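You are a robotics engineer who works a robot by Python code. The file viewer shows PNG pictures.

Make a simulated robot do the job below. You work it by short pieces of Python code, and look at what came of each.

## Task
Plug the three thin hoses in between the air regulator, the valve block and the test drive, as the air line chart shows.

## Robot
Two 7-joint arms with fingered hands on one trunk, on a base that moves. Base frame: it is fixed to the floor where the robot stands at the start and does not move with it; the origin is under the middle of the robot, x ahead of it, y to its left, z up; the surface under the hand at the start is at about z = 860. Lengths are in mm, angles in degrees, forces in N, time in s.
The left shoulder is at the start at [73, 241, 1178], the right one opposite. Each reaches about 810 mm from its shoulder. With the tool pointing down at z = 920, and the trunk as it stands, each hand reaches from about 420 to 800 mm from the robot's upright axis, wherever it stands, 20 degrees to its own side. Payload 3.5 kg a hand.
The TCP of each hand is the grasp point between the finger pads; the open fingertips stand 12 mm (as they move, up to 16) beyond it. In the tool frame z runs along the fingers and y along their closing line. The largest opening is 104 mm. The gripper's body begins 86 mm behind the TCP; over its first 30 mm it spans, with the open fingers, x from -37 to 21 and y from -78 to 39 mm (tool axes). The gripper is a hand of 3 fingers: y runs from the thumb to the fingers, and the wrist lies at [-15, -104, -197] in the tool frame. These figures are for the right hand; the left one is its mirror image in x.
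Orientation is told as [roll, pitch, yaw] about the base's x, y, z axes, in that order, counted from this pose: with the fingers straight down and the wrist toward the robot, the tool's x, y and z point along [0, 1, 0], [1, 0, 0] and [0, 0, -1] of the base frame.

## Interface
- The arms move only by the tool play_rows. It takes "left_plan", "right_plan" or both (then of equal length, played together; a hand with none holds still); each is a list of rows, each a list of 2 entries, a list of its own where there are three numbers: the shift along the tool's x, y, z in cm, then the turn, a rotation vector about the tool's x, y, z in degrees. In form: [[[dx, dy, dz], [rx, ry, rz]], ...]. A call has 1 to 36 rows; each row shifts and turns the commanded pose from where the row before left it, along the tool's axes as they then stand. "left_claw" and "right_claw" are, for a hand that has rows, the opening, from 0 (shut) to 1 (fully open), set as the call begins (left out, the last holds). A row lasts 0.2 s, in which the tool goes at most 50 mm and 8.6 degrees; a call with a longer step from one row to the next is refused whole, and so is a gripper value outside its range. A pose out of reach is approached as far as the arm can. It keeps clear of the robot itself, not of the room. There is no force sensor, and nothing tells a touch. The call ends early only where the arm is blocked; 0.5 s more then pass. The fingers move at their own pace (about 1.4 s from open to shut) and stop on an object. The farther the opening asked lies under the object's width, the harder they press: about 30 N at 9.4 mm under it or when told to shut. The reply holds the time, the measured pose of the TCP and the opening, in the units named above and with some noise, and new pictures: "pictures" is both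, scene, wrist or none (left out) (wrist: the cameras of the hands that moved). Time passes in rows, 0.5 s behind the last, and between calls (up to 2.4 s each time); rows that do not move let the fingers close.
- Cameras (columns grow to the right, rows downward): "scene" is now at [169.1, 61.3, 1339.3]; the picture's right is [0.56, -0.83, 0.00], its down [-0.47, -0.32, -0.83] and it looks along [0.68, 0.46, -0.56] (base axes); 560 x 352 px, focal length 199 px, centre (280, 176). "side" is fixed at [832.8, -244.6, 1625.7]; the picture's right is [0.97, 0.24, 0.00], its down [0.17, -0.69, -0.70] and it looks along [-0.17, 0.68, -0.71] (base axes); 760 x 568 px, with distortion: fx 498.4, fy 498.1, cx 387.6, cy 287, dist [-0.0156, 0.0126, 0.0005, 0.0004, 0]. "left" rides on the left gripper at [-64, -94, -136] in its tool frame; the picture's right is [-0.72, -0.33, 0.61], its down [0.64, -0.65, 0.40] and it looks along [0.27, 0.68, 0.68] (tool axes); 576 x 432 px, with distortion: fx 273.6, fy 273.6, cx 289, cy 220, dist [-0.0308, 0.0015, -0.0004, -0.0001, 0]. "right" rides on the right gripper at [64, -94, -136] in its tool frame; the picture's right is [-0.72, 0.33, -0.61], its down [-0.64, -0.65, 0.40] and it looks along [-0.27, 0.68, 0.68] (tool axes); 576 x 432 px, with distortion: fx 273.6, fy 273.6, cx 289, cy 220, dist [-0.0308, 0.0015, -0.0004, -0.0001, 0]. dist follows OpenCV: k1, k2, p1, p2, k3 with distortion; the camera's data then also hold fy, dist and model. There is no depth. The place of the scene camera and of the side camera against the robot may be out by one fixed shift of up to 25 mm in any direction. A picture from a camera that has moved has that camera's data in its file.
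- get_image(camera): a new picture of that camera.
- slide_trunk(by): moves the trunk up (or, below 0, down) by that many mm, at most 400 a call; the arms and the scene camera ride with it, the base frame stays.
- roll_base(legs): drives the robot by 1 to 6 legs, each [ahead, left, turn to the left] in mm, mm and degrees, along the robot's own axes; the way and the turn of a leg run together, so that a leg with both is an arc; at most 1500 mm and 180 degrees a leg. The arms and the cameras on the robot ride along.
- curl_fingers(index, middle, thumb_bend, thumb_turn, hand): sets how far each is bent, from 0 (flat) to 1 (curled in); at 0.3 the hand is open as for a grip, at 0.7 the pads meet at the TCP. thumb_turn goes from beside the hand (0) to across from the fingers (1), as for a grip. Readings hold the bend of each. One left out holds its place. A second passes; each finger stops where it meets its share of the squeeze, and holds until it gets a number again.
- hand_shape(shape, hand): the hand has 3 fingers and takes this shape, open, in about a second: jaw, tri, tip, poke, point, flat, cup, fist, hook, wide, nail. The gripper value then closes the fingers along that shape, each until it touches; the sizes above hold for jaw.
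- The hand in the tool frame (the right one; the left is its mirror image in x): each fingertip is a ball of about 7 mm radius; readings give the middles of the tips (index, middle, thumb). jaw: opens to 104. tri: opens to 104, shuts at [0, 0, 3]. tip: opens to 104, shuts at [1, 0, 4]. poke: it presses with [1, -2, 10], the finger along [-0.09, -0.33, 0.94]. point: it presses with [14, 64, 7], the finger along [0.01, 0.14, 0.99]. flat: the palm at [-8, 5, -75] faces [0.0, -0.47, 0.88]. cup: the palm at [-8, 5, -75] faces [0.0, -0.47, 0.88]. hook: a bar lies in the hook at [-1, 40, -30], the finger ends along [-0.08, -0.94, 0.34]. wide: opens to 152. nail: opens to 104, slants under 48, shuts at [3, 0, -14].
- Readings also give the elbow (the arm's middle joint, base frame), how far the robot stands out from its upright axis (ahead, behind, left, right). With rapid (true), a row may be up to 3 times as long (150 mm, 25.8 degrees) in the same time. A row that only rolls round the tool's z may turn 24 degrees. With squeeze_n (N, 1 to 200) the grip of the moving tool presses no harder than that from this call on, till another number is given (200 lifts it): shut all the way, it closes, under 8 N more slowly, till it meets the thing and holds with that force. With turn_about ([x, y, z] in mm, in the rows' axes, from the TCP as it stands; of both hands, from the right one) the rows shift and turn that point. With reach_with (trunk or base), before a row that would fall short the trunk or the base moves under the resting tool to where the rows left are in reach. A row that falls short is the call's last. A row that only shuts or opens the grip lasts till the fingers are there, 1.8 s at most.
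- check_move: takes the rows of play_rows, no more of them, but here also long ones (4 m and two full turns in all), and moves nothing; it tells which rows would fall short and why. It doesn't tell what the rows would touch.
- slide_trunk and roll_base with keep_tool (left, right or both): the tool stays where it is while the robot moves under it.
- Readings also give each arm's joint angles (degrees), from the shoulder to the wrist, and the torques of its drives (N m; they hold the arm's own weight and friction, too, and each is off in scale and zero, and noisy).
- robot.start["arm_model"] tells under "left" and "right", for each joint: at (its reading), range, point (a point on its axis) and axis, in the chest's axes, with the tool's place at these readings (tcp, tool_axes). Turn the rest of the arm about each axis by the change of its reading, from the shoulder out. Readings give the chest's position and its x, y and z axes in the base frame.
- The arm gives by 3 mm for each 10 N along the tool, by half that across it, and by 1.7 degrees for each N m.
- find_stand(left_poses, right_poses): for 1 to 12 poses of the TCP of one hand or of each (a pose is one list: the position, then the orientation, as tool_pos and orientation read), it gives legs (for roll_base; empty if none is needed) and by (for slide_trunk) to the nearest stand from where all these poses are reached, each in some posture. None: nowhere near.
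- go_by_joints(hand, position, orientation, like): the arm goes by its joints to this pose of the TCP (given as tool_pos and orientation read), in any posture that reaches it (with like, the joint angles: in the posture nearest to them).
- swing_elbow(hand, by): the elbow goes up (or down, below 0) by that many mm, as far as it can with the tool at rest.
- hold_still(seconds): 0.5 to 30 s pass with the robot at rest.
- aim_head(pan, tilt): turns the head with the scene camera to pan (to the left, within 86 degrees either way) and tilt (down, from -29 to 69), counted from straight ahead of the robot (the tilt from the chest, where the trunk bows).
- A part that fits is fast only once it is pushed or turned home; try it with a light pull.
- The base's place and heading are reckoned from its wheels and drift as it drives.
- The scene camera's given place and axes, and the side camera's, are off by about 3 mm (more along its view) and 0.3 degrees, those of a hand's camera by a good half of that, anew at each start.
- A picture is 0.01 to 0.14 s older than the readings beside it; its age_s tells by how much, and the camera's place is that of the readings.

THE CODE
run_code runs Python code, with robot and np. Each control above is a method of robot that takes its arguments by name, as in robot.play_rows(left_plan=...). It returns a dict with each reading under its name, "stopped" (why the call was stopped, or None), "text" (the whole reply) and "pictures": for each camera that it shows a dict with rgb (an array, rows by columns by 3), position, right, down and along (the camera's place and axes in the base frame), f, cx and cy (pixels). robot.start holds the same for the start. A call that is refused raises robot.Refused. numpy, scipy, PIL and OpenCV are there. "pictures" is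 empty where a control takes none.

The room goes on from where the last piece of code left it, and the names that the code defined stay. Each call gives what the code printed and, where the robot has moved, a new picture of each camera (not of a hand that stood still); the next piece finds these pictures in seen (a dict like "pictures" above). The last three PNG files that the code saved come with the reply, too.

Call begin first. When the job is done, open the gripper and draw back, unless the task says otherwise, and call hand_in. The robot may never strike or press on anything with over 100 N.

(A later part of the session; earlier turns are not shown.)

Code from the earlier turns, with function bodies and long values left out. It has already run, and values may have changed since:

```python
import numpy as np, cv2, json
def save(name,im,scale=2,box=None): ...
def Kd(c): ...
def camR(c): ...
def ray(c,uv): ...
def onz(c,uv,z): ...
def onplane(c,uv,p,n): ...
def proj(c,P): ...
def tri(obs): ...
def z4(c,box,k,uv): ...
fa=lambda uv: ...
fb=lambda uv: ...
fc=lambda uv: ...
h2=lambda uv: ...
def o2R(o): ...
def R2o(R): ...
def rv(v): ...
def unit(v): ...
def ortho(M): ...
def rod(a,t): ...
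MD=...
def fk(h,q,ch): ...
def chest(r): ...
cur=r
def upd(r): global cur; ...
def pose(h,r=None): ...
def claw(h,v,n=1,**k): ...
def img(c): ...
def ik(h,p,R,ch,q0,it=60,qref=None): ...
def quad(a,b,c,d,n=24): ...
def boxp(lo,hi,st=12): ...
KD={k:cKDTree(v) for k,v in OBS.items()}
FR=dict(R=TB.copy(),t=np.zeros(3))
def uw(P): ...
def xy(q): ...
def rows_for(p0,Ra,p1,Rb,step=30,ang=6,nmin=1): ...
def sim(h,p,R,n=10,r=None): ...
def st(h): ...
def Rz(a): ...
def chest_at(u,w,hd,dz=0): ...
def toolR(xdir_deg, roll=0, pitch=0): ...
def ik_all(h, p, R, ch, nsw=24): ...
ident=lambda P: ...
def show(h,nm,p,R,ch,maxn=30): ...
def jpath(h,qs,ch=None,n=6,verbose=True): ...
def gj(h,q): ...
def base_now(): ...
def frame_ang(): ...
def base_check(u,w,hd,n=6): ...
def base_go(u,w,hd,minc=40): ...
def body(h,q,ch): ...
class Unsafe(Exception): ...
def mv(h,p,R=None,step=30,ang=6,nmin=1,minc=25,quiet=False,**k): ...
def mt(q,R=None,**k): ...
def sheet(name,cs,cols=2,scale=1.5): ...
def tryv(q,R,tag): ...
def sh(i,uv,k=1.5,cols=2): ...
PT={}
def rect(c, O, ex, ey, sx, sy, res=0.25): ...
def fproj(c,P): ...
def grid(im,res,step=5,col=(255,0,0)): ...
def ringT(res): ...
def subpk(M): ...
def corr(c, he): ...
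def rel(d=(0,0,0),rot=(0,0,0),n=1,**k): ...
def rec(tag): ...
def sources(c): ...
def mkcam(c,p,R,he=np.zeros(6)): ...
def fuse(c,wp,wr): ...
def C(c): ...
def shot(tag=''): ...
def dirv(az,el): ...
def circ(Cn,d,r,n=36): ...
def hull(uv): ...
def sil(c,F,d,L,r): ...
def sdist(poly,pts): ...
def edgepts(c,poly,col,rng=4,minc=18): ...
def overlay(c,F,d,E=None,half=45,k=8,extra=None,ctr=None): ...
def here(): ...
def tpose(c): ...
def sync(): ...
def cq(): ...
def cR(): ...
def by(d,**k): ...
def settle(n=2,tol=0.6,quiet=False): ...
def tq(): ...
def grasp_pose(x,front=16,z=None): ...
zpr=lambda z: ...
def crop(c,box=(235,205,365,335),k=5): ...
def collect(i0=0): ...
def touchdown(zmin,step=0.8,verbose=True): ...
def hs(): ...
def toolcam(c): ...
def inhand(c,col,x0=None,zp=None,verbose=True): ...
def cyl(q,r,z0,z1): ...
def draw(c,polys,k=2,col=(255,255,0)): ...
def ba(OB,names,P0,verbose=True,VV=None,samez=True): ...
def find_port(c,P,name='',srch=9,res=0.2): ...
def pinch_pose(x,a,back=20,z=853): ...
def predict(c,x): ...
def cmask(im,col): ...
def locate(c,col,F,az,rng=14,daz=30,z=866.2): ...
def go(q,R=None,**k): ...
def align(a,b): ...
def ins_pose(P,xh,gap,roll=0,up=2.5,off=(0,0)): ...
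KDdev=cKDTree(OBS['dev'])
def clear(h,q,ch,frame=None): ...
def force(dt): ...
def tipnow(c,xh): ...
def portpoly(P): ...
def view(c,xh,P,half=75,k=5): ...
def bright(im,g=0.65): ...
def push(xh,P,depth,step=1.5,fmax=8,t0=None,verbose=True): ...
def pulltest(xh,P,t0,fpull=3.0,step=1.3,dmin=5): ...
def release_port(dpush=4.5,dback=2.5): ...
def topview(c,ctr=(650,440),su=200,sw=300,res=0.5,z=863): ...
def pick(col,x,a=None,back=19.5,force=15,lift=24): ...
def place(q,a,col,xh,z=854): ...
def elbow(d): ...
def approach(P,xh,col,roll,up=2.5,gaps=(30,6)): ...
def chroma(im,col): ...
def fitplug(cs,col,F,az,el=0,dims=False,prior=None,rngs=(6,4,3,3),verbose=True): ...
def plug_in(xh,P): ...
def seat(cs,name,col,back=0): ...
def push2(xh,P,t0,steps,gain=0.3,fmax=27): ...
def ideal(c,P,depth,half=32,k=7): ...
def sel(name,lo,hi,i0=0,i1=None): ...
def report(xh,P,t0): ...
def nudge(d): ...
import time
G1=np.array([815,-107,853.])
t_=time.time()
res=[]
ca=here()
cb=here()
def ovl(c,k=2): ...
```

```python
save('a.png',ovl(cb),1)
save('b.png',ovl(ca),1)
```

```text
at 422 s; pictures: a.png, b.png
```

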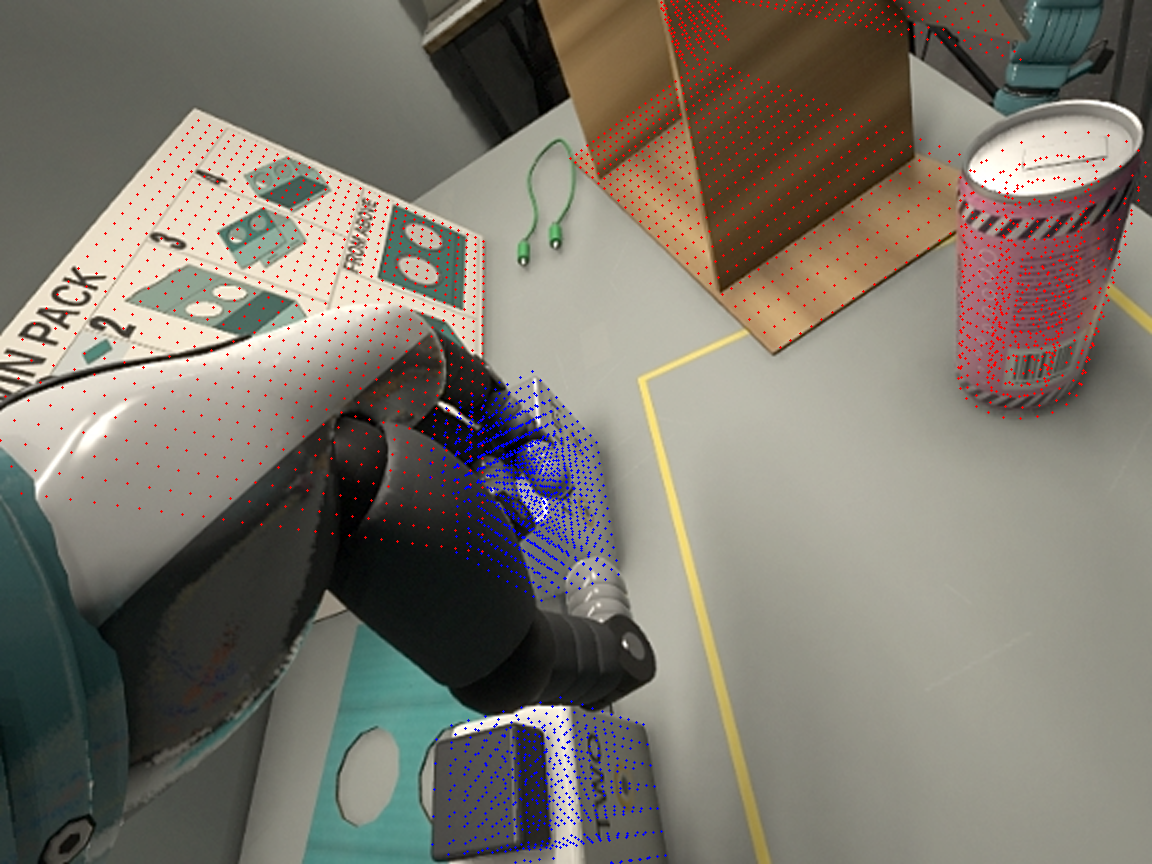

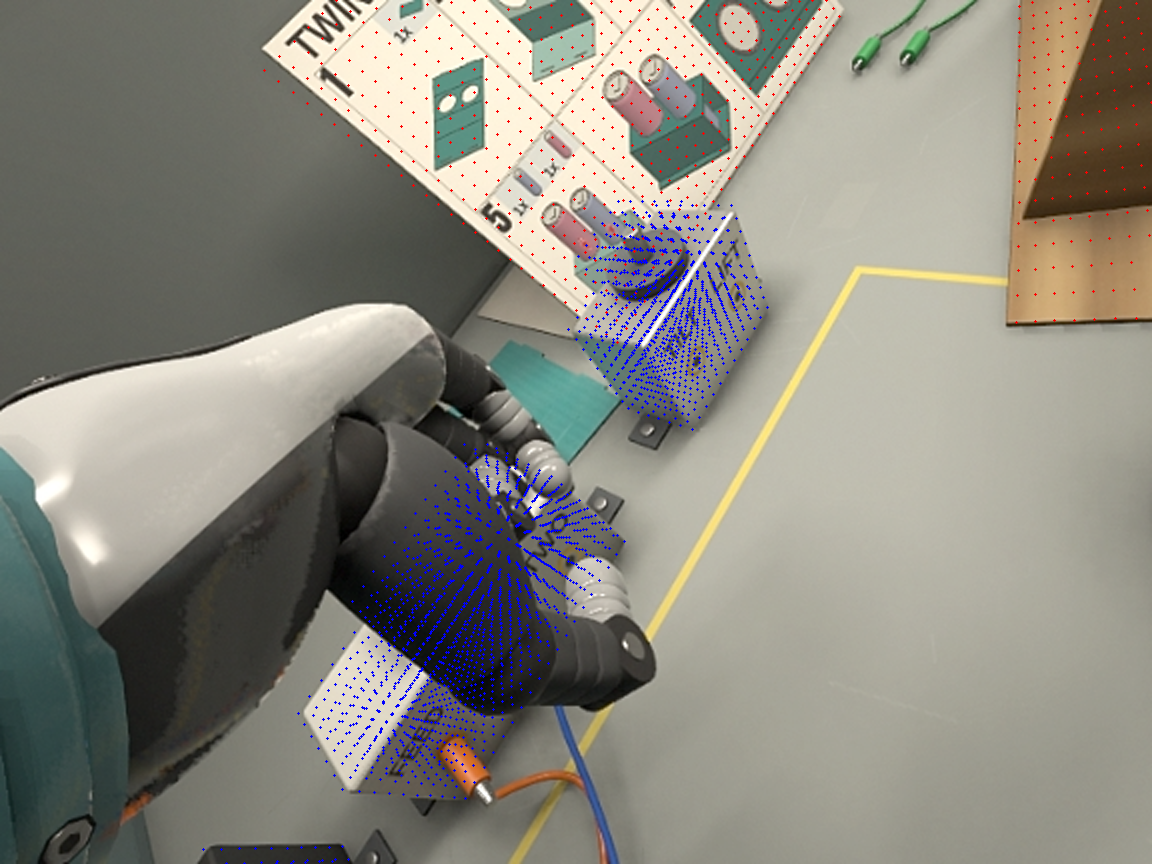

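```python
Z=lambda c,uv,z:uw(onz(c,np.array(uv)/2.,z))
print('base corner',Z(cb,(775,352),864),Z(ca,(1007,323),864))
print('fin1 rear',Z(cb,(721,290),865),Z(ca,(1023,217),865),'fin1 front',Z(cb,(913,156),865))
print('fin2 rear',Z(cb,(598,178),865),'far corner',Z(cb,(577,157),864))
print('g1',Z(cb,(556,236),866.2),Z(ca,(916,44),866.2),'g2',Z(cb,(523,252),866.2),Z(ca,(868,50),866.2))
print('loop',Z(cb,(560,141),862.5))
# fin1 rear edge upper point: intersect with the fin plane
A=Z(cb,(721,290),865);B=Z(cb,(913,156),865);n_=unit(np.cross(B-A,[0,0,1.]))
def onplane(c,uv,A,n_):
    o,v=ray(c,np.array(uv)/2.);o=uw(o);v=v@FR['R'];return o+v*((A-o)@n_)/(v@n_)
print('fin1 edge',onplane(cb,(662,2),A,n_),onplane(ca,(1100,2),A,n_))
print('rod',onplane(ca,(636,236),np.array([0,229.5,0]),np.array([0,1.,0])),onplane(ca,(650,258),np.array([0,229.5,0]),np.array([0,1.,0])))
D=KDdev.data;print(D[(D[:,1]<300)].min(0),D[D[:,1]<300].max(0))
print('poster',Z(cb,(485,238),860),[Z(cb,(485,238),z) for z in(880,900,910)])
```

```text
base corner [674.  170.3 864. ] [674.3 169.7 864. ]
fin1 rear [688.6  93.  865. ] [688.9  92.8 865. ] fin1 front [531.1  52.6 865. ]
fin2 rear [ 755.1 -159.2  865. ] far corner [ 772.4 -233.2  864. ]
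g1 [813.6 -94.4 866.2] [ 813.9 -100.   866.2] g2 [853.9 -99.7 866.2] [ 852.9 -103.   866.2]
loop [ 789.4 -302.5  862.5]
fin1 edge [ 660.3   85.8 1049.3] [671.1  88.5 975.3]
rod [834.6 229.5 970.4] [832.8 229.5 954.2]
[810. 178. 860.] [865. 282. 975.]
poster [ 907.7 -185.3  860. ] [array([ 893.2, -143.7,  880. ]), array([ 878.7, -102. ,  900. ]), array([871.4, -81.1, 910. ])]
at 422 s; pictures: none, as the robot has not moved
```

```python
from scipy.spatial import cKDTree
def quad(a,b,c,d,s=8):
    a,b,c,d=map(np.array,(a,b,c,d));n=int(max(np.linalg.norm(b-a),np.linalg.norm(c-d))/s)+2;m=int(np.linalg.norm(d-a)/s)+2
    return np.array([(a+(b-a)*i)*(1-j)+(d+(c-d)*i)*j for i in np.linspace(0,1,n) for j in np.linspace(0,1,m)])
f1=quad((531,53,865.),(689,93,865.),(645,82,1150.),(640,80,1150.));f2=f1+np.array([66.4,-252.2,0])
KD['chart']=cKDTree(np.vstack([KD['chart'].data,f1,f2]))
xh0=np.array([23,-1.5,12.4,0,0,25,6,0.6])
ch=chest(cur);chT=(uw(ch[0]),FR['R'].T@ch[1])
for roll in (10,20,30,40):
    q,R=ins_pose(PT['LIFT'],xh0,-10,roll=roll,up=1)
    print('roll',roll,q)
    for sw,qq in ik_all('left',q,R,chT,24):
        c_=clear('left',qq,chT,ident);lim=np.minimum(qq-MD['left']['rg'][:,0],MD['left']['rg'][:,1]-qq).min()
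        if 15<=sw<=105: print('   ',sw,qq.round(0),'lim',round(lim),{k:v for k,v in c_.items() if v[0]<110})
```

```text
roll 10 [786.3 202.8 886.3]
    60.0 [  62.   15.  -65.   69.   39. -113.  144.] lim 2 {'chart': (52, 'fore'), 'can': (76, 'fore'), 'table': (77, 'hand'), 'dev': (57, 'cam')}
    60.0 [  62.   15.  -65.   69. -141.  113.  -36.] lim 2 {'chart': (53, 'fore'), 'can': (76, 'fore'), 'table': (77, 'hand'), 'dev': (57, 'cam')}
    75.0 [  70.   17.  -80.   69.   53. -107.  150.] lim 8 {'chart': (52, 'fore'), 'can': (101, 'fore'), 'table': (77, 'hand'), 'dev': (57, 'cam')}
    75.0 [  70.   17.  -80.   69. -127.  107.  -30.] lim 8 {'chart': (52, 'fore'), 'can': (101, 'fore'), 'table': (77, 'hand'), 'dev': (57, 'cam')}
    90.0 [ 79.  17. -95.  69.  66. -99. 155.] lim 16 {'chart': (50, 'fore'), 'table': (77, 'hand'), 'dev': (57, 'cam')}
    90.0 [  79.   17.  -95.   69. -114.   99.  -25.] lim 16 {'chart': (50, 'fore'), 'table': (77, 'hand'), 'dev': (57, 'cam')}
    105.0 [  87.   16. -110.   69.   79.  -91.  158.] lim 14 {'chart': (43, 'fore'), 'table': (77, 'hand'), 'dev': (57, 'cam')}
    105.0 [  87.   16. -110.   69. -101.   91.  -22.] lim 24 {'chart': (43, 'fore'), 'table': (77, 'hand'), 'dev': (57, 'cam')}
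roll 20 [786.2 200.6 886.6]
    45.0 [  53.   16.  -48.   76.   31. -113.  136.] lim 2 {'chart': (65, 'fore'), 'poster': (109, 'fing'), 'can': (57, 'fore'), 'table': (78, 'hand'), 'dev': (49, 'cam')}
    45.0 [  53.   16.  -48.   76. -149.  113.  -44.] lim 2 {'chart': (65, 'fore'), 'poster': (109, 'fing'), 'can': (57, 'fore'), 'table': (78, 'hand'), 'dev': (49, 'cam')}
    60.0 [  60.   21.  -63.   76.   45. -107.  144.] lim 8 {'chart': (69, 'fore'), 'poster': (109, 'fing'), 'can': (85, 'fore'), 'table': (78, 'hand'), 'dev': (49, 'cam')}
    60.0 [  60.   21.  -63.   76. -135.  107.  -36.] lim 8 {'chart': (69, 'fore'), 'poster': (109, 'fing'), 'can': (85, 'fore'), 'table': (78, 'hand'), 'dev': (49, 'cam')}
    75.0 [  69.   24.  -78.   76.   58. -100.  151.] lim 15 {'chart': (69, 'fore'), 'poster': (109, 'fing'), 'table': (78, 'hand'), 'dev': (49, 'cam')}
    75.0 [  69.   24.  -78.   76. -122.  100.  -29.] lim 15 {'chart': (69, 'fore'), 'poster': (109, 'fing'), 'table': (78, 'hand'), 'dev': (49, 'cam')}
    90.0 [ 79.  24. -94.  76.  70. -91. 155.] lim 17 {'chart': (66, 'fore'), 'poster': (109, 'fing'), 'table': (78, 'hand'), 'dev': (49, 'cam')}
    90.0 [  79.   24.  -94.   76. -110.   91.  -25.] lim 24 {'chart': (66, 'fore'), 'poster': (109, 'fing'), 'table': (78, 'hand'), 'dev': (49, 'cam')}
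    105.0 [  89.   22. -110.   76.   81.  -82.  157.] lim 15 {'chart': (60, 'fore'), 'poster': (109, 'fing'), 'table': (78, 'hand'), 'dev': (49, 'cam')}
    105.0 [  89.   22. -110.   76.  -99.   82.  -23.] lim 33 {'chart': (60, 'fore'), 'poster': (109, 'fing'), 'table': (78, 'hand'), 'dev': (49, 'cam')}
roll 30 [786.2 198.6 887.3]
    15.0 [  40.    5.  -19.   80.    8. -115.  116.] lim 0 {'chart': (70, 'fore'), 'poster': (108, 'fing'), 'can': (7, 'fore'), 'table': (76, 'hand'), 'dev': (45, 'cam')}
    30.0 [  44.   13.  -31.   80.   24. -112.  127.] lim 3 {'chart': (80, 'fore'), 'poster': (108, 'fing'), 'can': (36, 'fore'), 'table': (76, 'hand'), 'dev': (45, 'cam')}
    30.0 [  44.   13.  -31.   80. -156.  112.  -53.] lim 3 {'chart': (80, 'fore'), 'poster': (108, 'fing'), 'can': (36, 'fore'), 'table': (76, 'hand'), 'dev': (45, 'cam')}
    45.0 [  50.   20.  -45.   80.   38. -107.  136.] lim 8 {'chart': (85, 'fore'), 'poster': (108, 'fing'), 'can': (66, 'fore'), 'table': (76, 'hand'), 'dev': (45, 'cam')}
    45.0 [  50.   20.  -45.   80. -142.  107.  -44.] lim 8 {'chart': (85, 'fore'), 'poster': (108, 'fing'), 'can': (66, 'fore'), 'table': (76, 'hand'), 'dev': (45, 'cam')}
    60.0 [  58.   26.  -59.   80.   51. -100.  143.] lim 15 {'chart': (86, 'fore'), 'poster': (108, 'fing'), 'can': (95, 'fore'), 'table': (76, 'hand'), 'dev': (45, 'cam')}
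    60.0 [  58.   26.  -59.   80. -129.  100.  -37.] lim 15 {'chart': (87, 'fore'), 'poster': (108, 'fing'), 'can': (95, 'fore'), 'table': (76, 'hand'), 'dev': (45, 'cam')}
    75.0 [ 68.  30. -76.  80.  62. -92. 149.] lim 23 {'chart': (87, 'fore'), 'poster': (108, 'fing'), 'table': (76, 'hand'), 'dev': (45, 'cam')}
    75.0 [  68.   30.  -76.   80. -118.   92.  -31.] lim 23 {'chart': (87, 'fore'), 'poster': (108, 'fing'), 'table': (76, 'hand'), 'dev': (45, 'cam')}
    90.0 [ 78.  31. -93.  80.  73. -82. 153.] lim 19 {'chart': (85, 'fore'), 'poster': (108, 'fing'), 'table': (76, 'hand'), 'dev': (45, 'cam')}
    90.0 [  78.   31.  -93.   80. -107.   82.  -27.] lim 33 {'chart': (85, 'fore'), 'poster': (108, 'fing'), 'table': (76, 'hand'), 'dev': (45, 'cam')}
    105.0 [  89.   29. -110.   80.   84.  -72.  155.] lim 17 {'chart': (82, 'fore'), 'poster': (108, 'fing'), 'table': (76, 'hand'), 'dev': (45, 'cam')}
    105.0 [  89.   29. -110.   80.  -96.   72.  -25.] lim 37 {'chart': (82, 'fore'), 'poster': (108, 'fing'), 'table': (76, 'hand'), 'dev': (45, 'cam')}
roll 40 [786.2 196.7 888.3]
    15.0 [  38.    8.  -15.   83.   18. -111.  116.] lim 4 {'chart': (94, 'fore'), 'poster': (106, 'fing'), 'can': (16, 'fore'), 'table': (71, 'hand'), 'dev': (43, 'cam')}
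    15.0 [  38.    8.  -15.   83. -162.  111.  -64.] lim 2 {'chart': (94, 'fore'), 'poster': (106, 'fing'), 'can': (16, 'fore'), 'table': (71, 'hand'), 'dev': (43, 'cam')}
    30.0 [  41.   17.  -27.   83.   32. -107.  126.] lim 8 {'chart': (104, 'fore'), 'poster': (106, 'fing'), 'can': (47, 'fore'), 'table': (71, 'hand'), 'dev': (43, 'cam')}
    30.0 [  41.   17.  -27.   83. -148.  107.  -54.] lim 8 {'chart': (104, 'fore'), 'poster': (106, 'fing'), 'can': (47, 'fore'), 'table': (71, 'hand'), 'dev': (43, 'cam')}
    45.0 [  47.   24.  -41.   83.   45. -100.  134.] lim 15 {'chart': (104, 'fing'), 'poster': (106, 'fing'), 'can': (76, 'fore'), 'table': (71, 'hand'), 'dev': (43, 'cam')}
    45.0 [  47.   24.  -41.   83. -135.  100.  -46.] lim 15 {'chart': (104, 'fing'), 'poster': (106, 'fing'), 'can': (76, 'fore'), 'table': (71, 'hand'), 'dev': (43, 'cam')}
    60.0 [ 55.  31. -56.  83.  56. -92. 141.] lim 23 {'chart': (104, 'fing'), 'poster': (106, 'fing'), 'can': (103, 'fore'), 'table': (71, 'hand'), 'dev': (43, 'cam')}
    60.0 [  55.   31.  -56.   83. -124.   92.  -39.] lim 23 {'chart': (104, 'fing'), 'poster': (106, 'fing'), 'can': (103, 'fore'), 'table': (71, 'hand'), 'dev': (43, 'cam')}
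    75.0 [ 65.  35. -73.  83.  67. -83. 146.] lim 26 {'chart': (104, 'fing'), 'poster': (106, 'fing'), 'table': (71, 'hand'), 'dev': (43, 'cam')}
    75.0 [  65.   35.  -73.   83. -113.   83.  -34.] lim 32 {'chart': (104, 'fing'), 'poster': (106, 'fing'), 'table': (71, 'hand'), 'dev': (43, 'cam')}
    90.0 [ 77.  36. -92.  83.  77. -73. 149.] lim 23 {'chart': (104, 'fing'), 'poster': (106, 'fing'), 'table': (71, 'hand'), 'dev': (43, 'cam')}
    90.0 [  77.   36.  -92.   83. -103.   73.  -31.] lim 42 {'chart': (104, 'fing'), 'poster': (106, 'fing'), 'table': (71, 'hand'), 'dev': (43, 'cam')}
    105.0 [  88.   35. -110.   83.   88.  -63.  150.] lim 22 {'chart': (104, 'fing'), 'poster': (106, 'fing'), 'table': (71, 'hand'), 'dev': (43, 'cam')}
    105.0 [  88.   35. -110.   83.  -92.   63.  -30.] lim 37 {'chart': (104, 'fing'), 'poster': (106, 'fing'), 'table': (71, 'hand'), 'dev': (43, 'cam')}
at 422 s; pictures: none, as the robot has not moved
```

```python
go((740,340,990),toolR(50),step=20,ang=6)
go((700,350,960),toolR(88),step=20,ang=6)
upd(robot.slide_trunk(by=70));sync();st('left')
claw('left',0.21)
q,R=pinch_pose(np.array([542,370,866.2,-93,0]),88,19.5,905);print(q)
print(sim('left',xy(q),FR['R']@R,12))
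save('a.png',topview(img('scene')),1)
```

```text
at [740.4 340.4 990.3] err [0.4 0.4 0.3] q [ 26.  63. -21. 118.  65. -66.   6.] dqsim 1.0 wall (66, 'upper')
at [699.8 352.5 959.5] err [-0.2  2.5 -0.5] q [ 14.  58. -20. 134.  30. -83.  54.] dqsim 1.0 wall (73, 'upper')
left uwz [ 699.6  351.1 1030.5] o [ 0.2  0.2 15.5] q [ 11.8  51.6 -16.3 131.1  28.9 -86.4  47.4] w 27.6 elb [ 419.1  570.9 1144.9]
    {'chart': (99, 'cam'), 'poster': (278, 'fing'), 'can': (130, 'fing'), 'can2': (584, 'cam'), 'wall': (93, 'upper'), 'table': (213, 'upper'), 'dev': (252, 'cam')}
[544.1 392.4 905. ]
(array([-42.3,  53.1,  -5.2, 137.8,  -1.9, -56.7,  60.9]), np.float64(0.0), {'chart': (106, 'cam'), 'poster': (286, 'fing'), 'can': (66, 'fing'), 'can2': (585, 'cam'), 'wall': (53, 'upper'), 'table': (93, 'hand'), 'dev': (256, 'cam')})
at 428 s; pictures: scene, right, left, side, a.png
```

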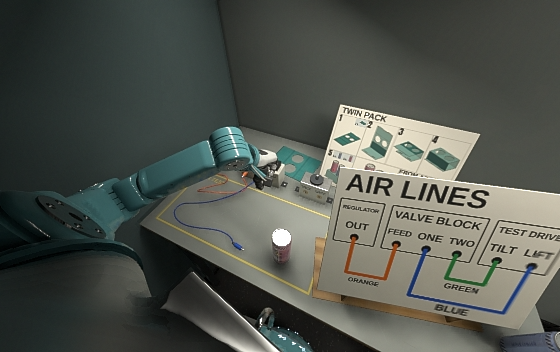

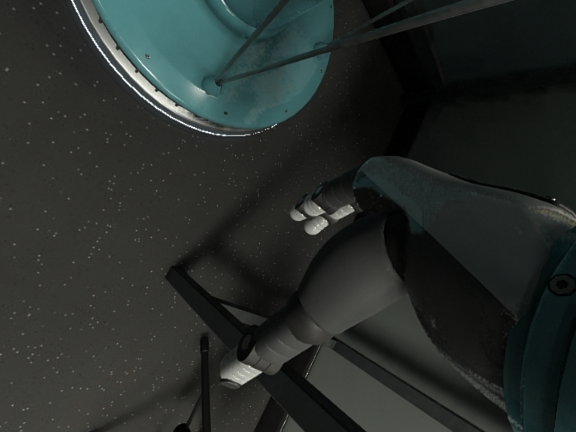

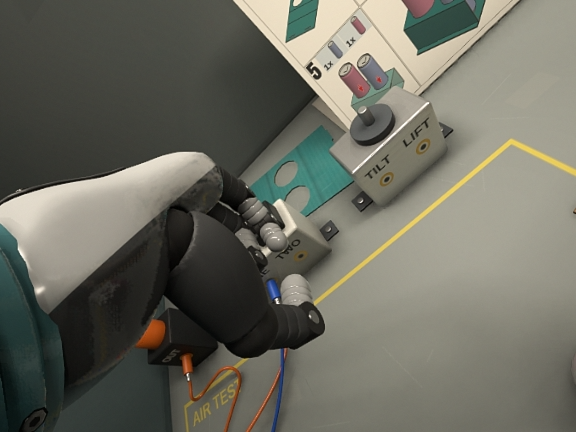

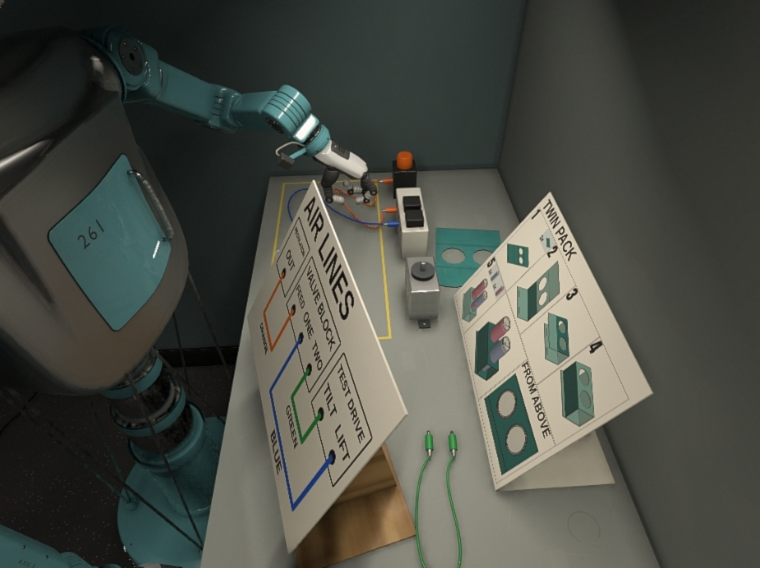

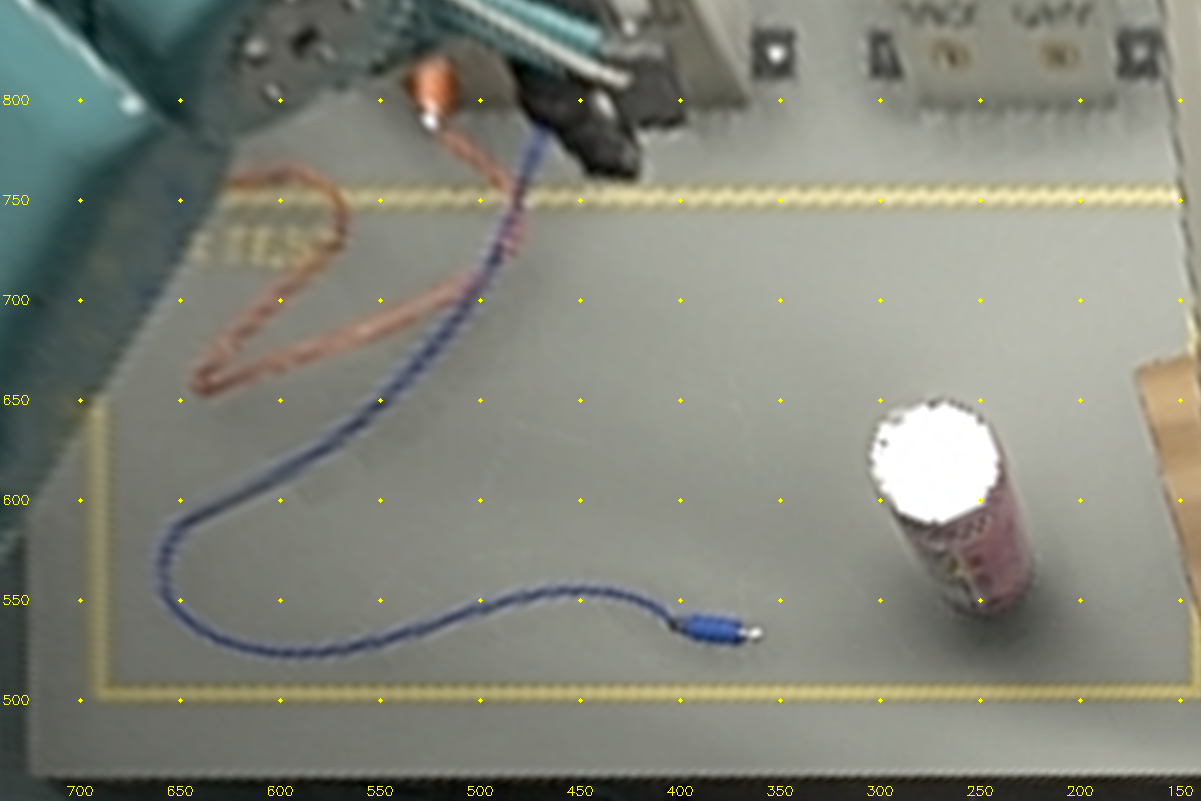

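```python
go((620,385,960),step=20)
go(q,R,step=15);c=settle()
xb,im=locate(c,'blue',np.array([538,370,866.2]),-97,rng=16,daz=24)
sheet('a.png',[bright(im,0.8)],1,1)
```

```text
at [619.7 385.  960.5] err [-0.3  0.   0.5] q [-22.  56.  -5. 138.  17. -69.  53.] dqsim 2.0 wall (57, 'upper')
at [543.  393.6 904.8] err [-1.2  1.1 -0.2] q [-43.  50.  -3. 138.  -1. -56.  57.] dqsim 1.0 wall (63, 'upper')
settled, left [0.1 0.5 0.2] [-0.  -0.1 -0.1]
blue score 0.81 front [540.4 370.3 866.2] az -97.3 n 105
at 433 s; pictures: scene, left, side, a.png
```

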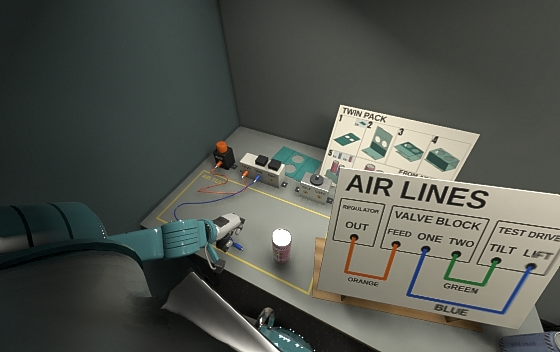

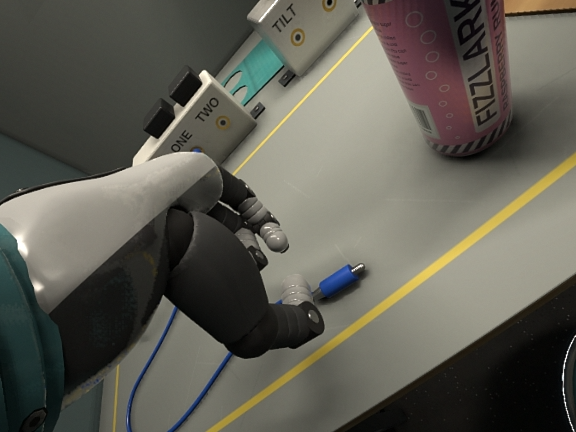

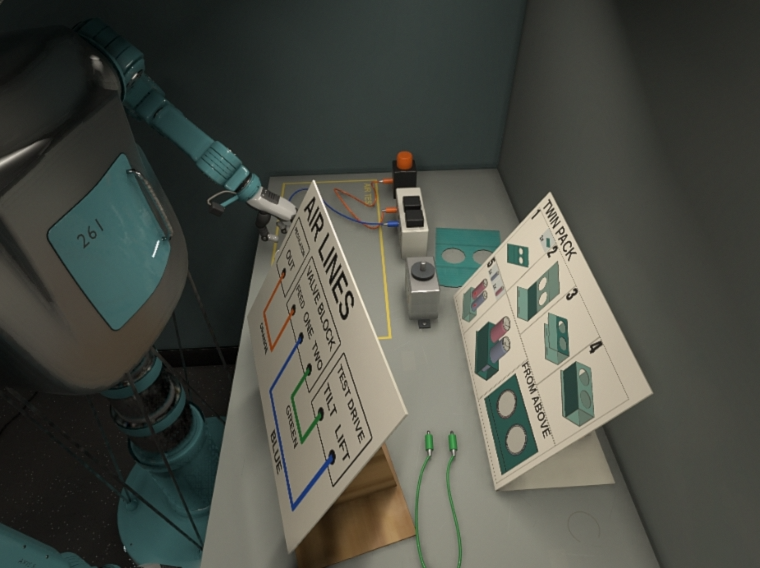

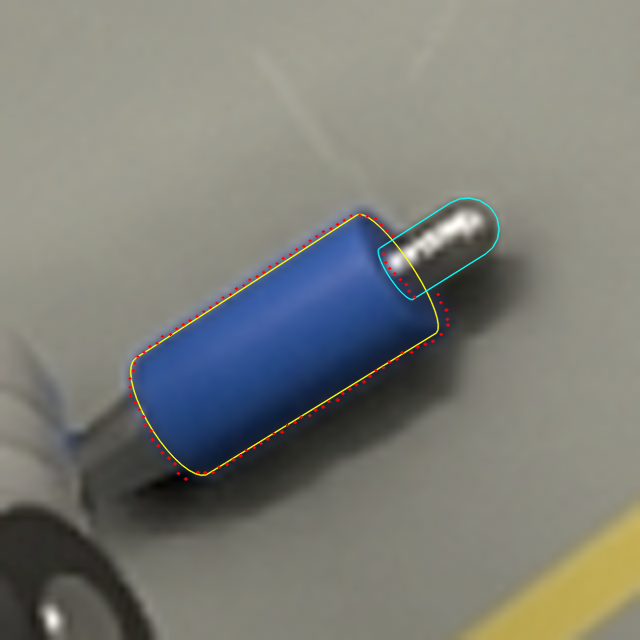

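```python
xh=pick('blue',xb,back=19.5,force=20)
st('left')
```

```text
at [543.4 390.9 868. ] err [-0.9 -1.6  0. ] q [-40.  49.  -8. 130.  -2. -48.  53.] dqsim 1.0 table (55, 'hand')
settled, left [-0.3 -0.1  0.2] [ 0.2  0.2 -0.1]
blue score 0.73 front [540.1 370.1 866.3] az -97.5 n 94
at [545.1 391.9 858.7] err [ 1.  -0.5  1.2] q [-40.  49.  -9. 128.  -3. -46.  54.] dqsim 0.0 table (46, 'hand')
down at [544.1 392.4 851.1] [544.3 392.5 852.2]
w 10.8 [[-4.3, 10.8, -15.3], [8.9, -4.5, -50.1], [-2.8, -14.6, -15.9]] [0.75, 0.95, 0.5, 1.0]
w 7.0 [[-6.6, 9.1, -14.1], [8.6, -3.0, -56.9], [-1.4, -12.1, -16.4]] [0.75, 1.0, 0.5, 1.0]
in hand: front [23.1 -3.7 12.3] az,el [-7.  -4.9] tip [33.2 -4.9 11.4] fingers mid [ 4.  -1.5 15.2] n 94
at [543.  391.3 876.2] err [-1.1 -1.1  1.1] q [-42.  51.  -6. 132.  -1. -48.  55.] dqsim 1.0 wall (60, 'upper')
w 6.1 [[-5.7, 9.5, -14.1], [9.7, -1.5, -57.8], [-1.7, -11.9, -16.1]] [0.75, 1.0, 0.5, 1.0]
in hand: front [23.2 -2.3 12.5] az,el [-3.2 -2. ] tip [33.4 -2.9 12.2] fingers mid [ 3.7 -1.2 15.1] n 100
left uwz [543.  391.3 876.2] o [-0.1 -0.1 10.2] q [-41.6  51.1  -6.5 131.7  -1.2 -48.1  54.6] w 6.1 elb [ 250.7  602.7 1173.9]
    {'chart': (195, 'cam'), 'poster': (367, 'fing'), 'can': (76, 'fing'), 'can2': (619, 'cam'), 'wall': (60, 'upper'), 'table': (64, 'hand'), 'dev': (311, 'cam')}
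at 443 s; pictures: scene, left, side, a.png
```

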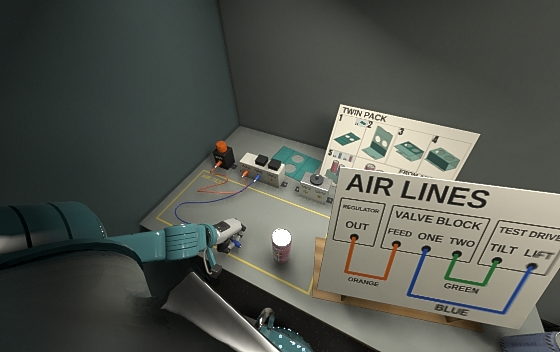

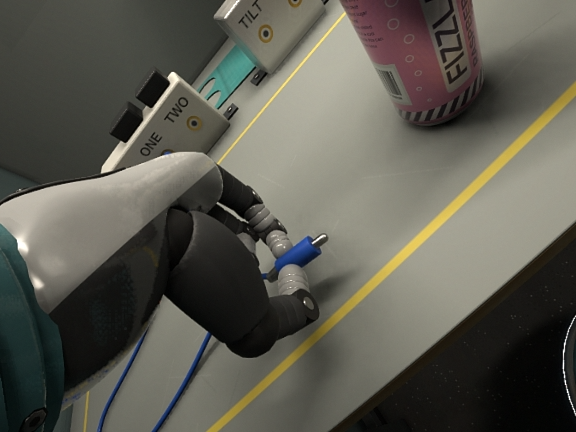

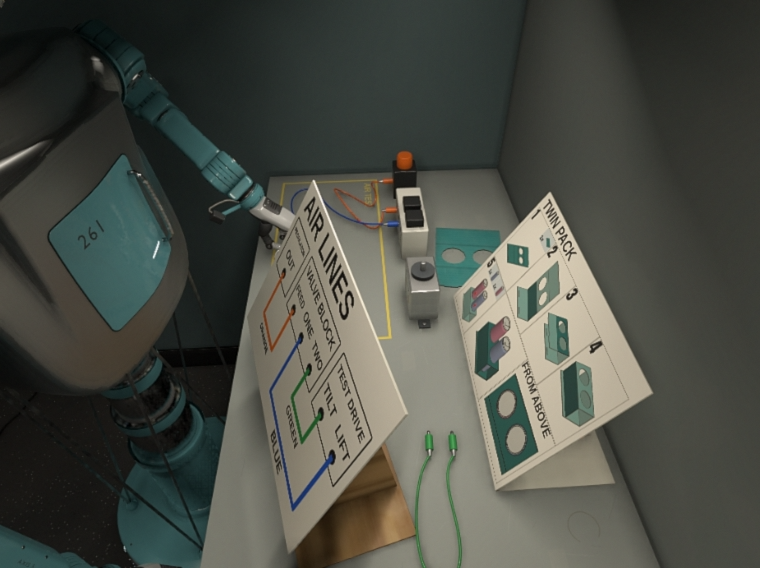

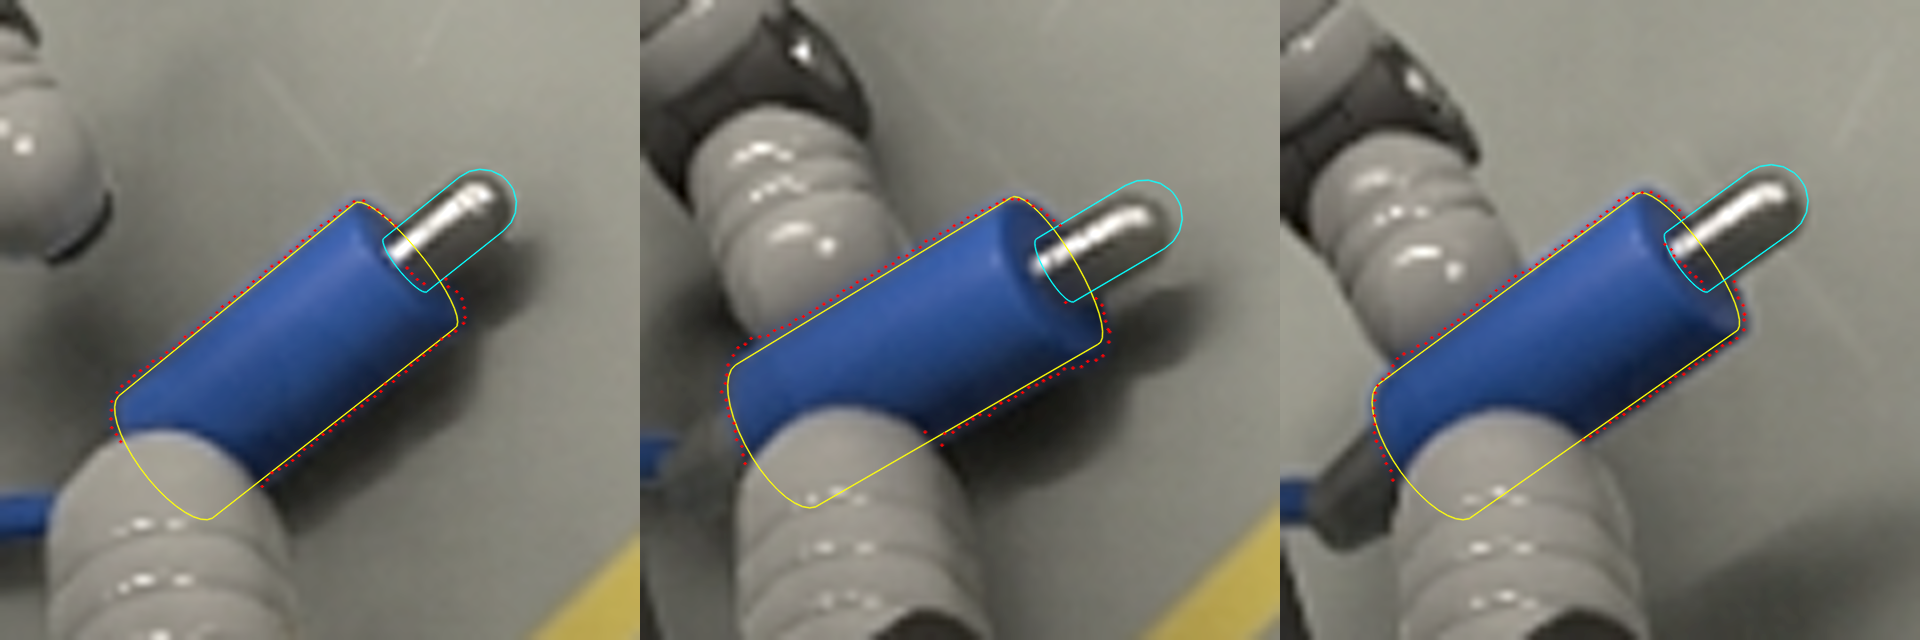

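```python
go((560,390,905),step=12)
go((680,370,915),toolR(100),step=15)
upd(robot.slide_trunk(by=-70,keep_tool='left'));sync();st('left')
c=here();x2,im=inhand(c,'blue',xh)
q,R=ins_pose(PT['LIFT'],xh,30,roll=20,up=1.5)
print(q,sim('left',xy(q),FR['R']@R,12))
sheet('a.png',[bright(im,0.8)],1,1)
```

```text
at [559.8 390.6 907. ] err [-0.2  0.6  2. ] q [-40.  55.  -4. 136.   4. -53.  54.] dqsim 1.0 wall (51, 'upper')
at [680.  369.5 916.7] err [ 0.  -0.5  1.7] q [ -4.  41. -16. 122.   7. -76.  54.] dqsim 0.0 can (40, 'cam')
left uwz [679.7 368.6 916.9] o [-0.1 -0.2 27.6] q [ -0.5  45.  -11.1 133.8  14.2 -87.6  53.9] w 6.4 elb [ 380.5  556.9 1042.1]
    {'chart': (113, 'cam'), 'poster': (254, 'fing'), 'can': (41, 'cam'), 'can2': (560, 'cam'), 'wall': (107, 'upper'), 'table': (105, 'hand'), 'dev': (199, 'cam')}
in hand: front [23.3 -1.7 12.6] az,el [-1.2 -0.8] tip [33.5 -1.9 12.5] fingers mid [ 4.  -1.4 14.5] n 99
[746.5 199.9 885.6] (array([  30.8,  -19. ,    0. ,   87.9,  -37.4, -114.9,   97.3]), np.float64(0.0), {'chart': (-5, 'fore'), 'poster': (147, 'fing'), 'can': (-10, 'fore'), 'can2': (436, 'fore'), 'wall': (132, 'upper'), 'table': (46, 'upper'), 'dev': (52, 'cam')})
at 448 s; pictures: scene, right, left, side, a.png
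```

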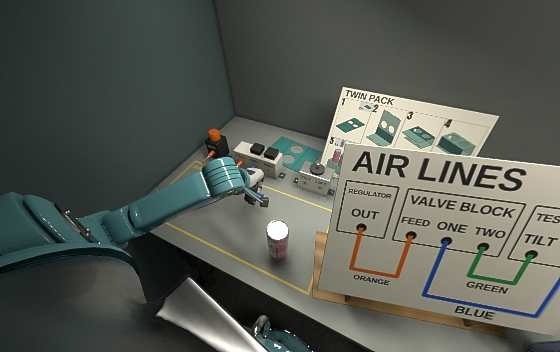

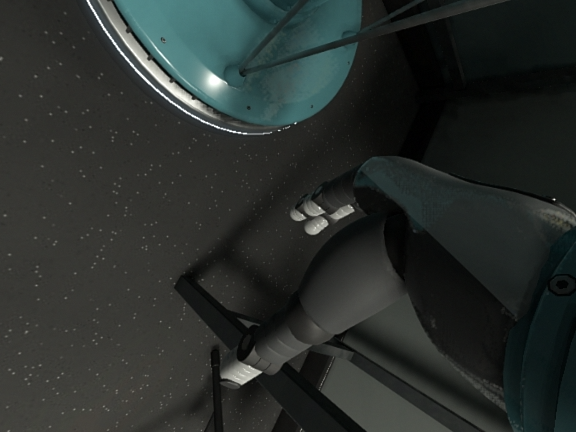

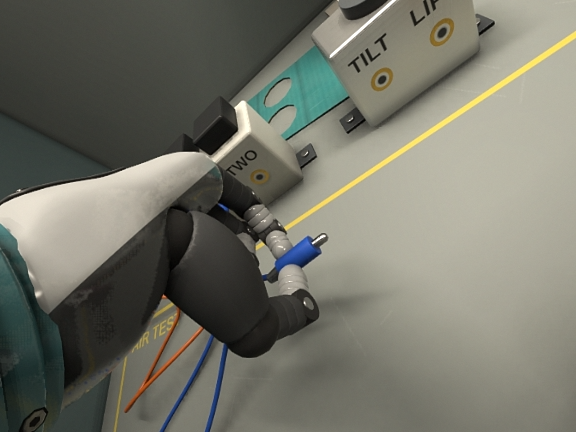

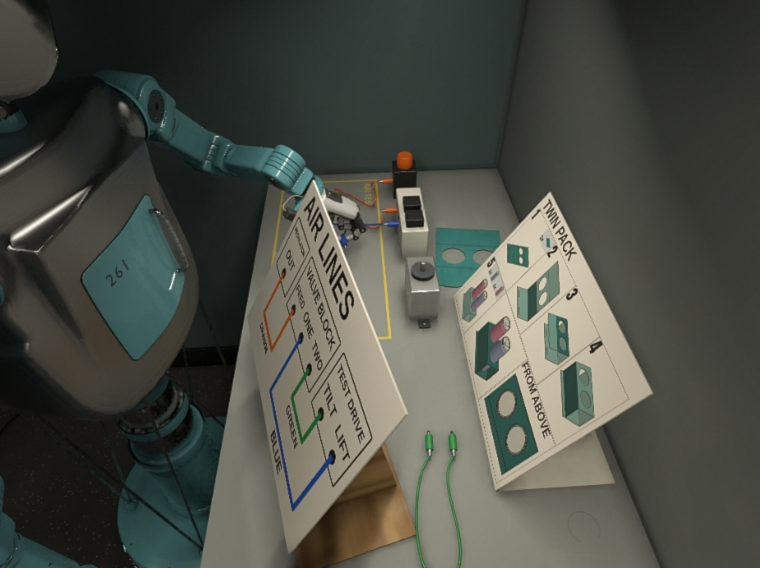

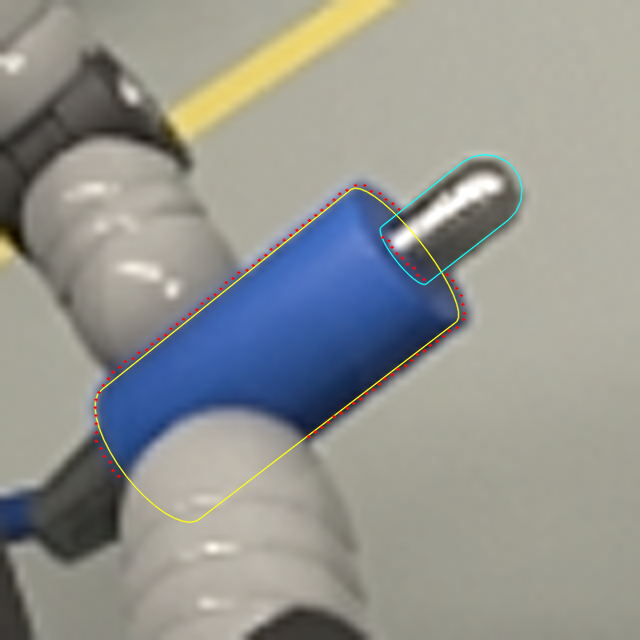

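```python
xh=x2
def swivel(qq=None):
    qq=cur['left_joint angles'] if qq is None else qq
    P,R,pts,axs=fk('left',qq,chest(cur));a=unit(pts[5]-pts[1]);dn=unit(np.array([0,0,-1.])+a*a[2]);sd=np.cross(a,dn);e=pts[3]-pts[1]
    return round(np.degrees(np.arctan2(e@sd,e@dn)))
go((730,350,915),toolR(130,15),step=15);print(swivel())
elbow(80);print(swivel())
print(sim('left',xy(q),FR['R']@R,12))
```

```text
at [730.8 349.6 915.4] err [ 0.8 -0.4  0.4] q [  23.   28.  -14.  112.   13. -112.   66.] dqsim 1.0 table (86, 'upper')
33
left uwz [730.5 349.9 915.3] o [ 0.1 15.1 57.9] q [  37.4   49.4  -41.4  112.4   35.9 -102.    90.2] w 6.5 elb [ 506.9  540.8 1090.8]
    {'chart': (122, 'fore'), 'poster': (199, 'fing'), 'can': (113, 'hand'), 'can2': (547, 'cam'), 'wall': (123, 'upper'), 'table': (106, 'hand'), 'dev': (94, 'cam')}
63
(array([  50.8,   21.1,  -54.4,   88.1,   37.6, -115. ,  150.5]), np.float64(0.1), {'chart': (45, 'fore'), 'poster': (147, 'fing'), 'can': (56, 'fore'), 'can2': (438, 'fore'), 'wall': (136, 'upper'), 'table': (77, 'hand'), 'dev': (51, 'cam')})
at 451 s; pictures: scene, left, side
```

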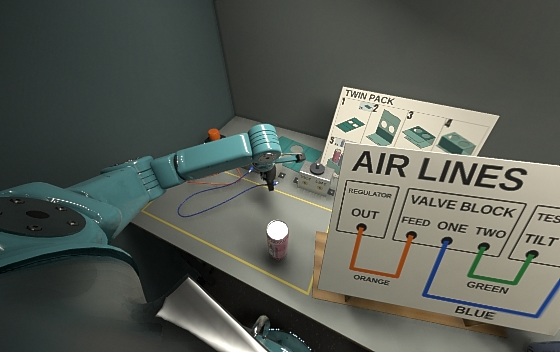

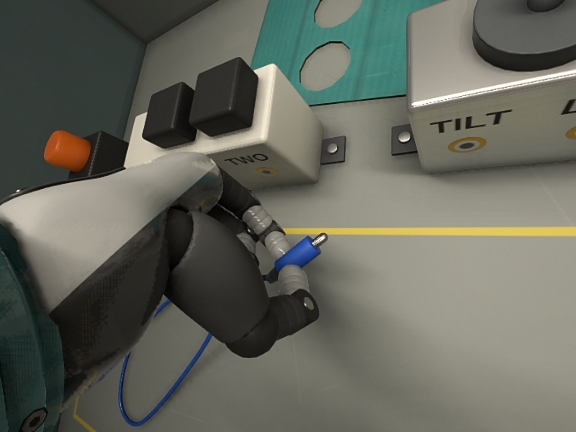

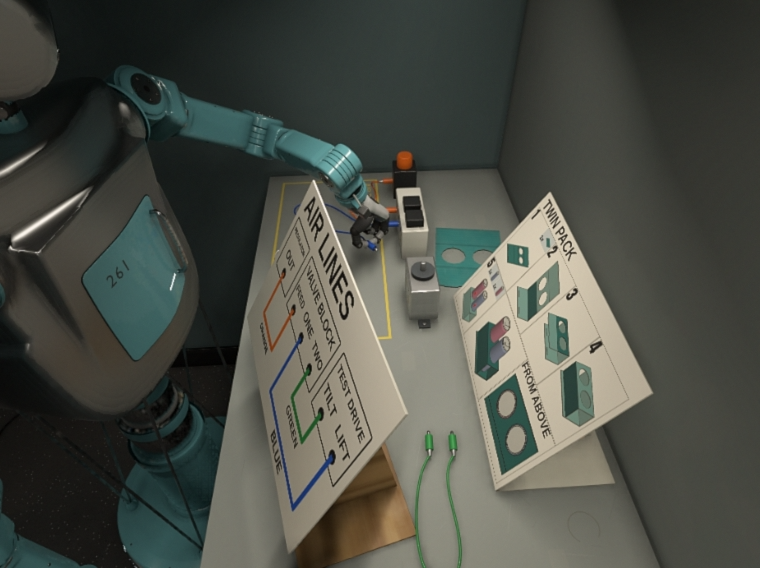

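```python
elbow(35)
go((740,290,900),toolR(155,20),step=12);print(swivel());c1=here()
q,R=ins_pose(PT['LIFT'],xh,28,roll=24,up=1.5)
go(q+[0,35,5],R,step=12);print(swivel());c2=here()
for c in (c1,c2):
    for k in('TILT','LIFT'):
        f=find_port(c,PT[k],k,srch=5)
        if f: print(k,round(f[1],2),f[3]-PT[k])
print(sim('left',xy(q),FR['R']@R,12))
```

```text
left uwz [730.4 350.  915.2] o [ 0.1 15.2 57.8] q [ 47.1  54.8 -55.  112.4  42.1 -96.5  96.9] w 6.5 elb [ 516.6  552.6 1129.2]
    {'chart': (122, 'fore'), 'poster': (199, 'fing'), 'can': (113, 'hand'), 'can2': (548, 'cam'), 'wall': (109, 'upper'), 'table': (107, 'hand'), 'dev': (94, 'cam')}
at [739.7 290.1 900.4] err [-0.3  0.1  0.4] q [  49.   40.  -54.  102.   43. -108.  120.] dqsim 1.0 dev (58, 'cam')
62
at [748.4 234.9 890.4] err [ 0.2  0.6 -0.8] q [  49.   29.  -52.   94.   43. -111.  147.] dqsim 3.0 dev (46, 'cam')
54
(array([  50.7,   23.7,  -54.1,   89.9,   41. , -111.4,  148.6]), np.float64(0.0), {'chart': (53, 'fore'), 'poster': (144, 'fing'), 'can': (64, 'fore'), 'can2': (454, 'fore'), 'wall': (224, 'upper'), 'table': (77, 'hand'), 'dev': (45, 'cam')})
at 455 s; pictures: scene, left, side
```

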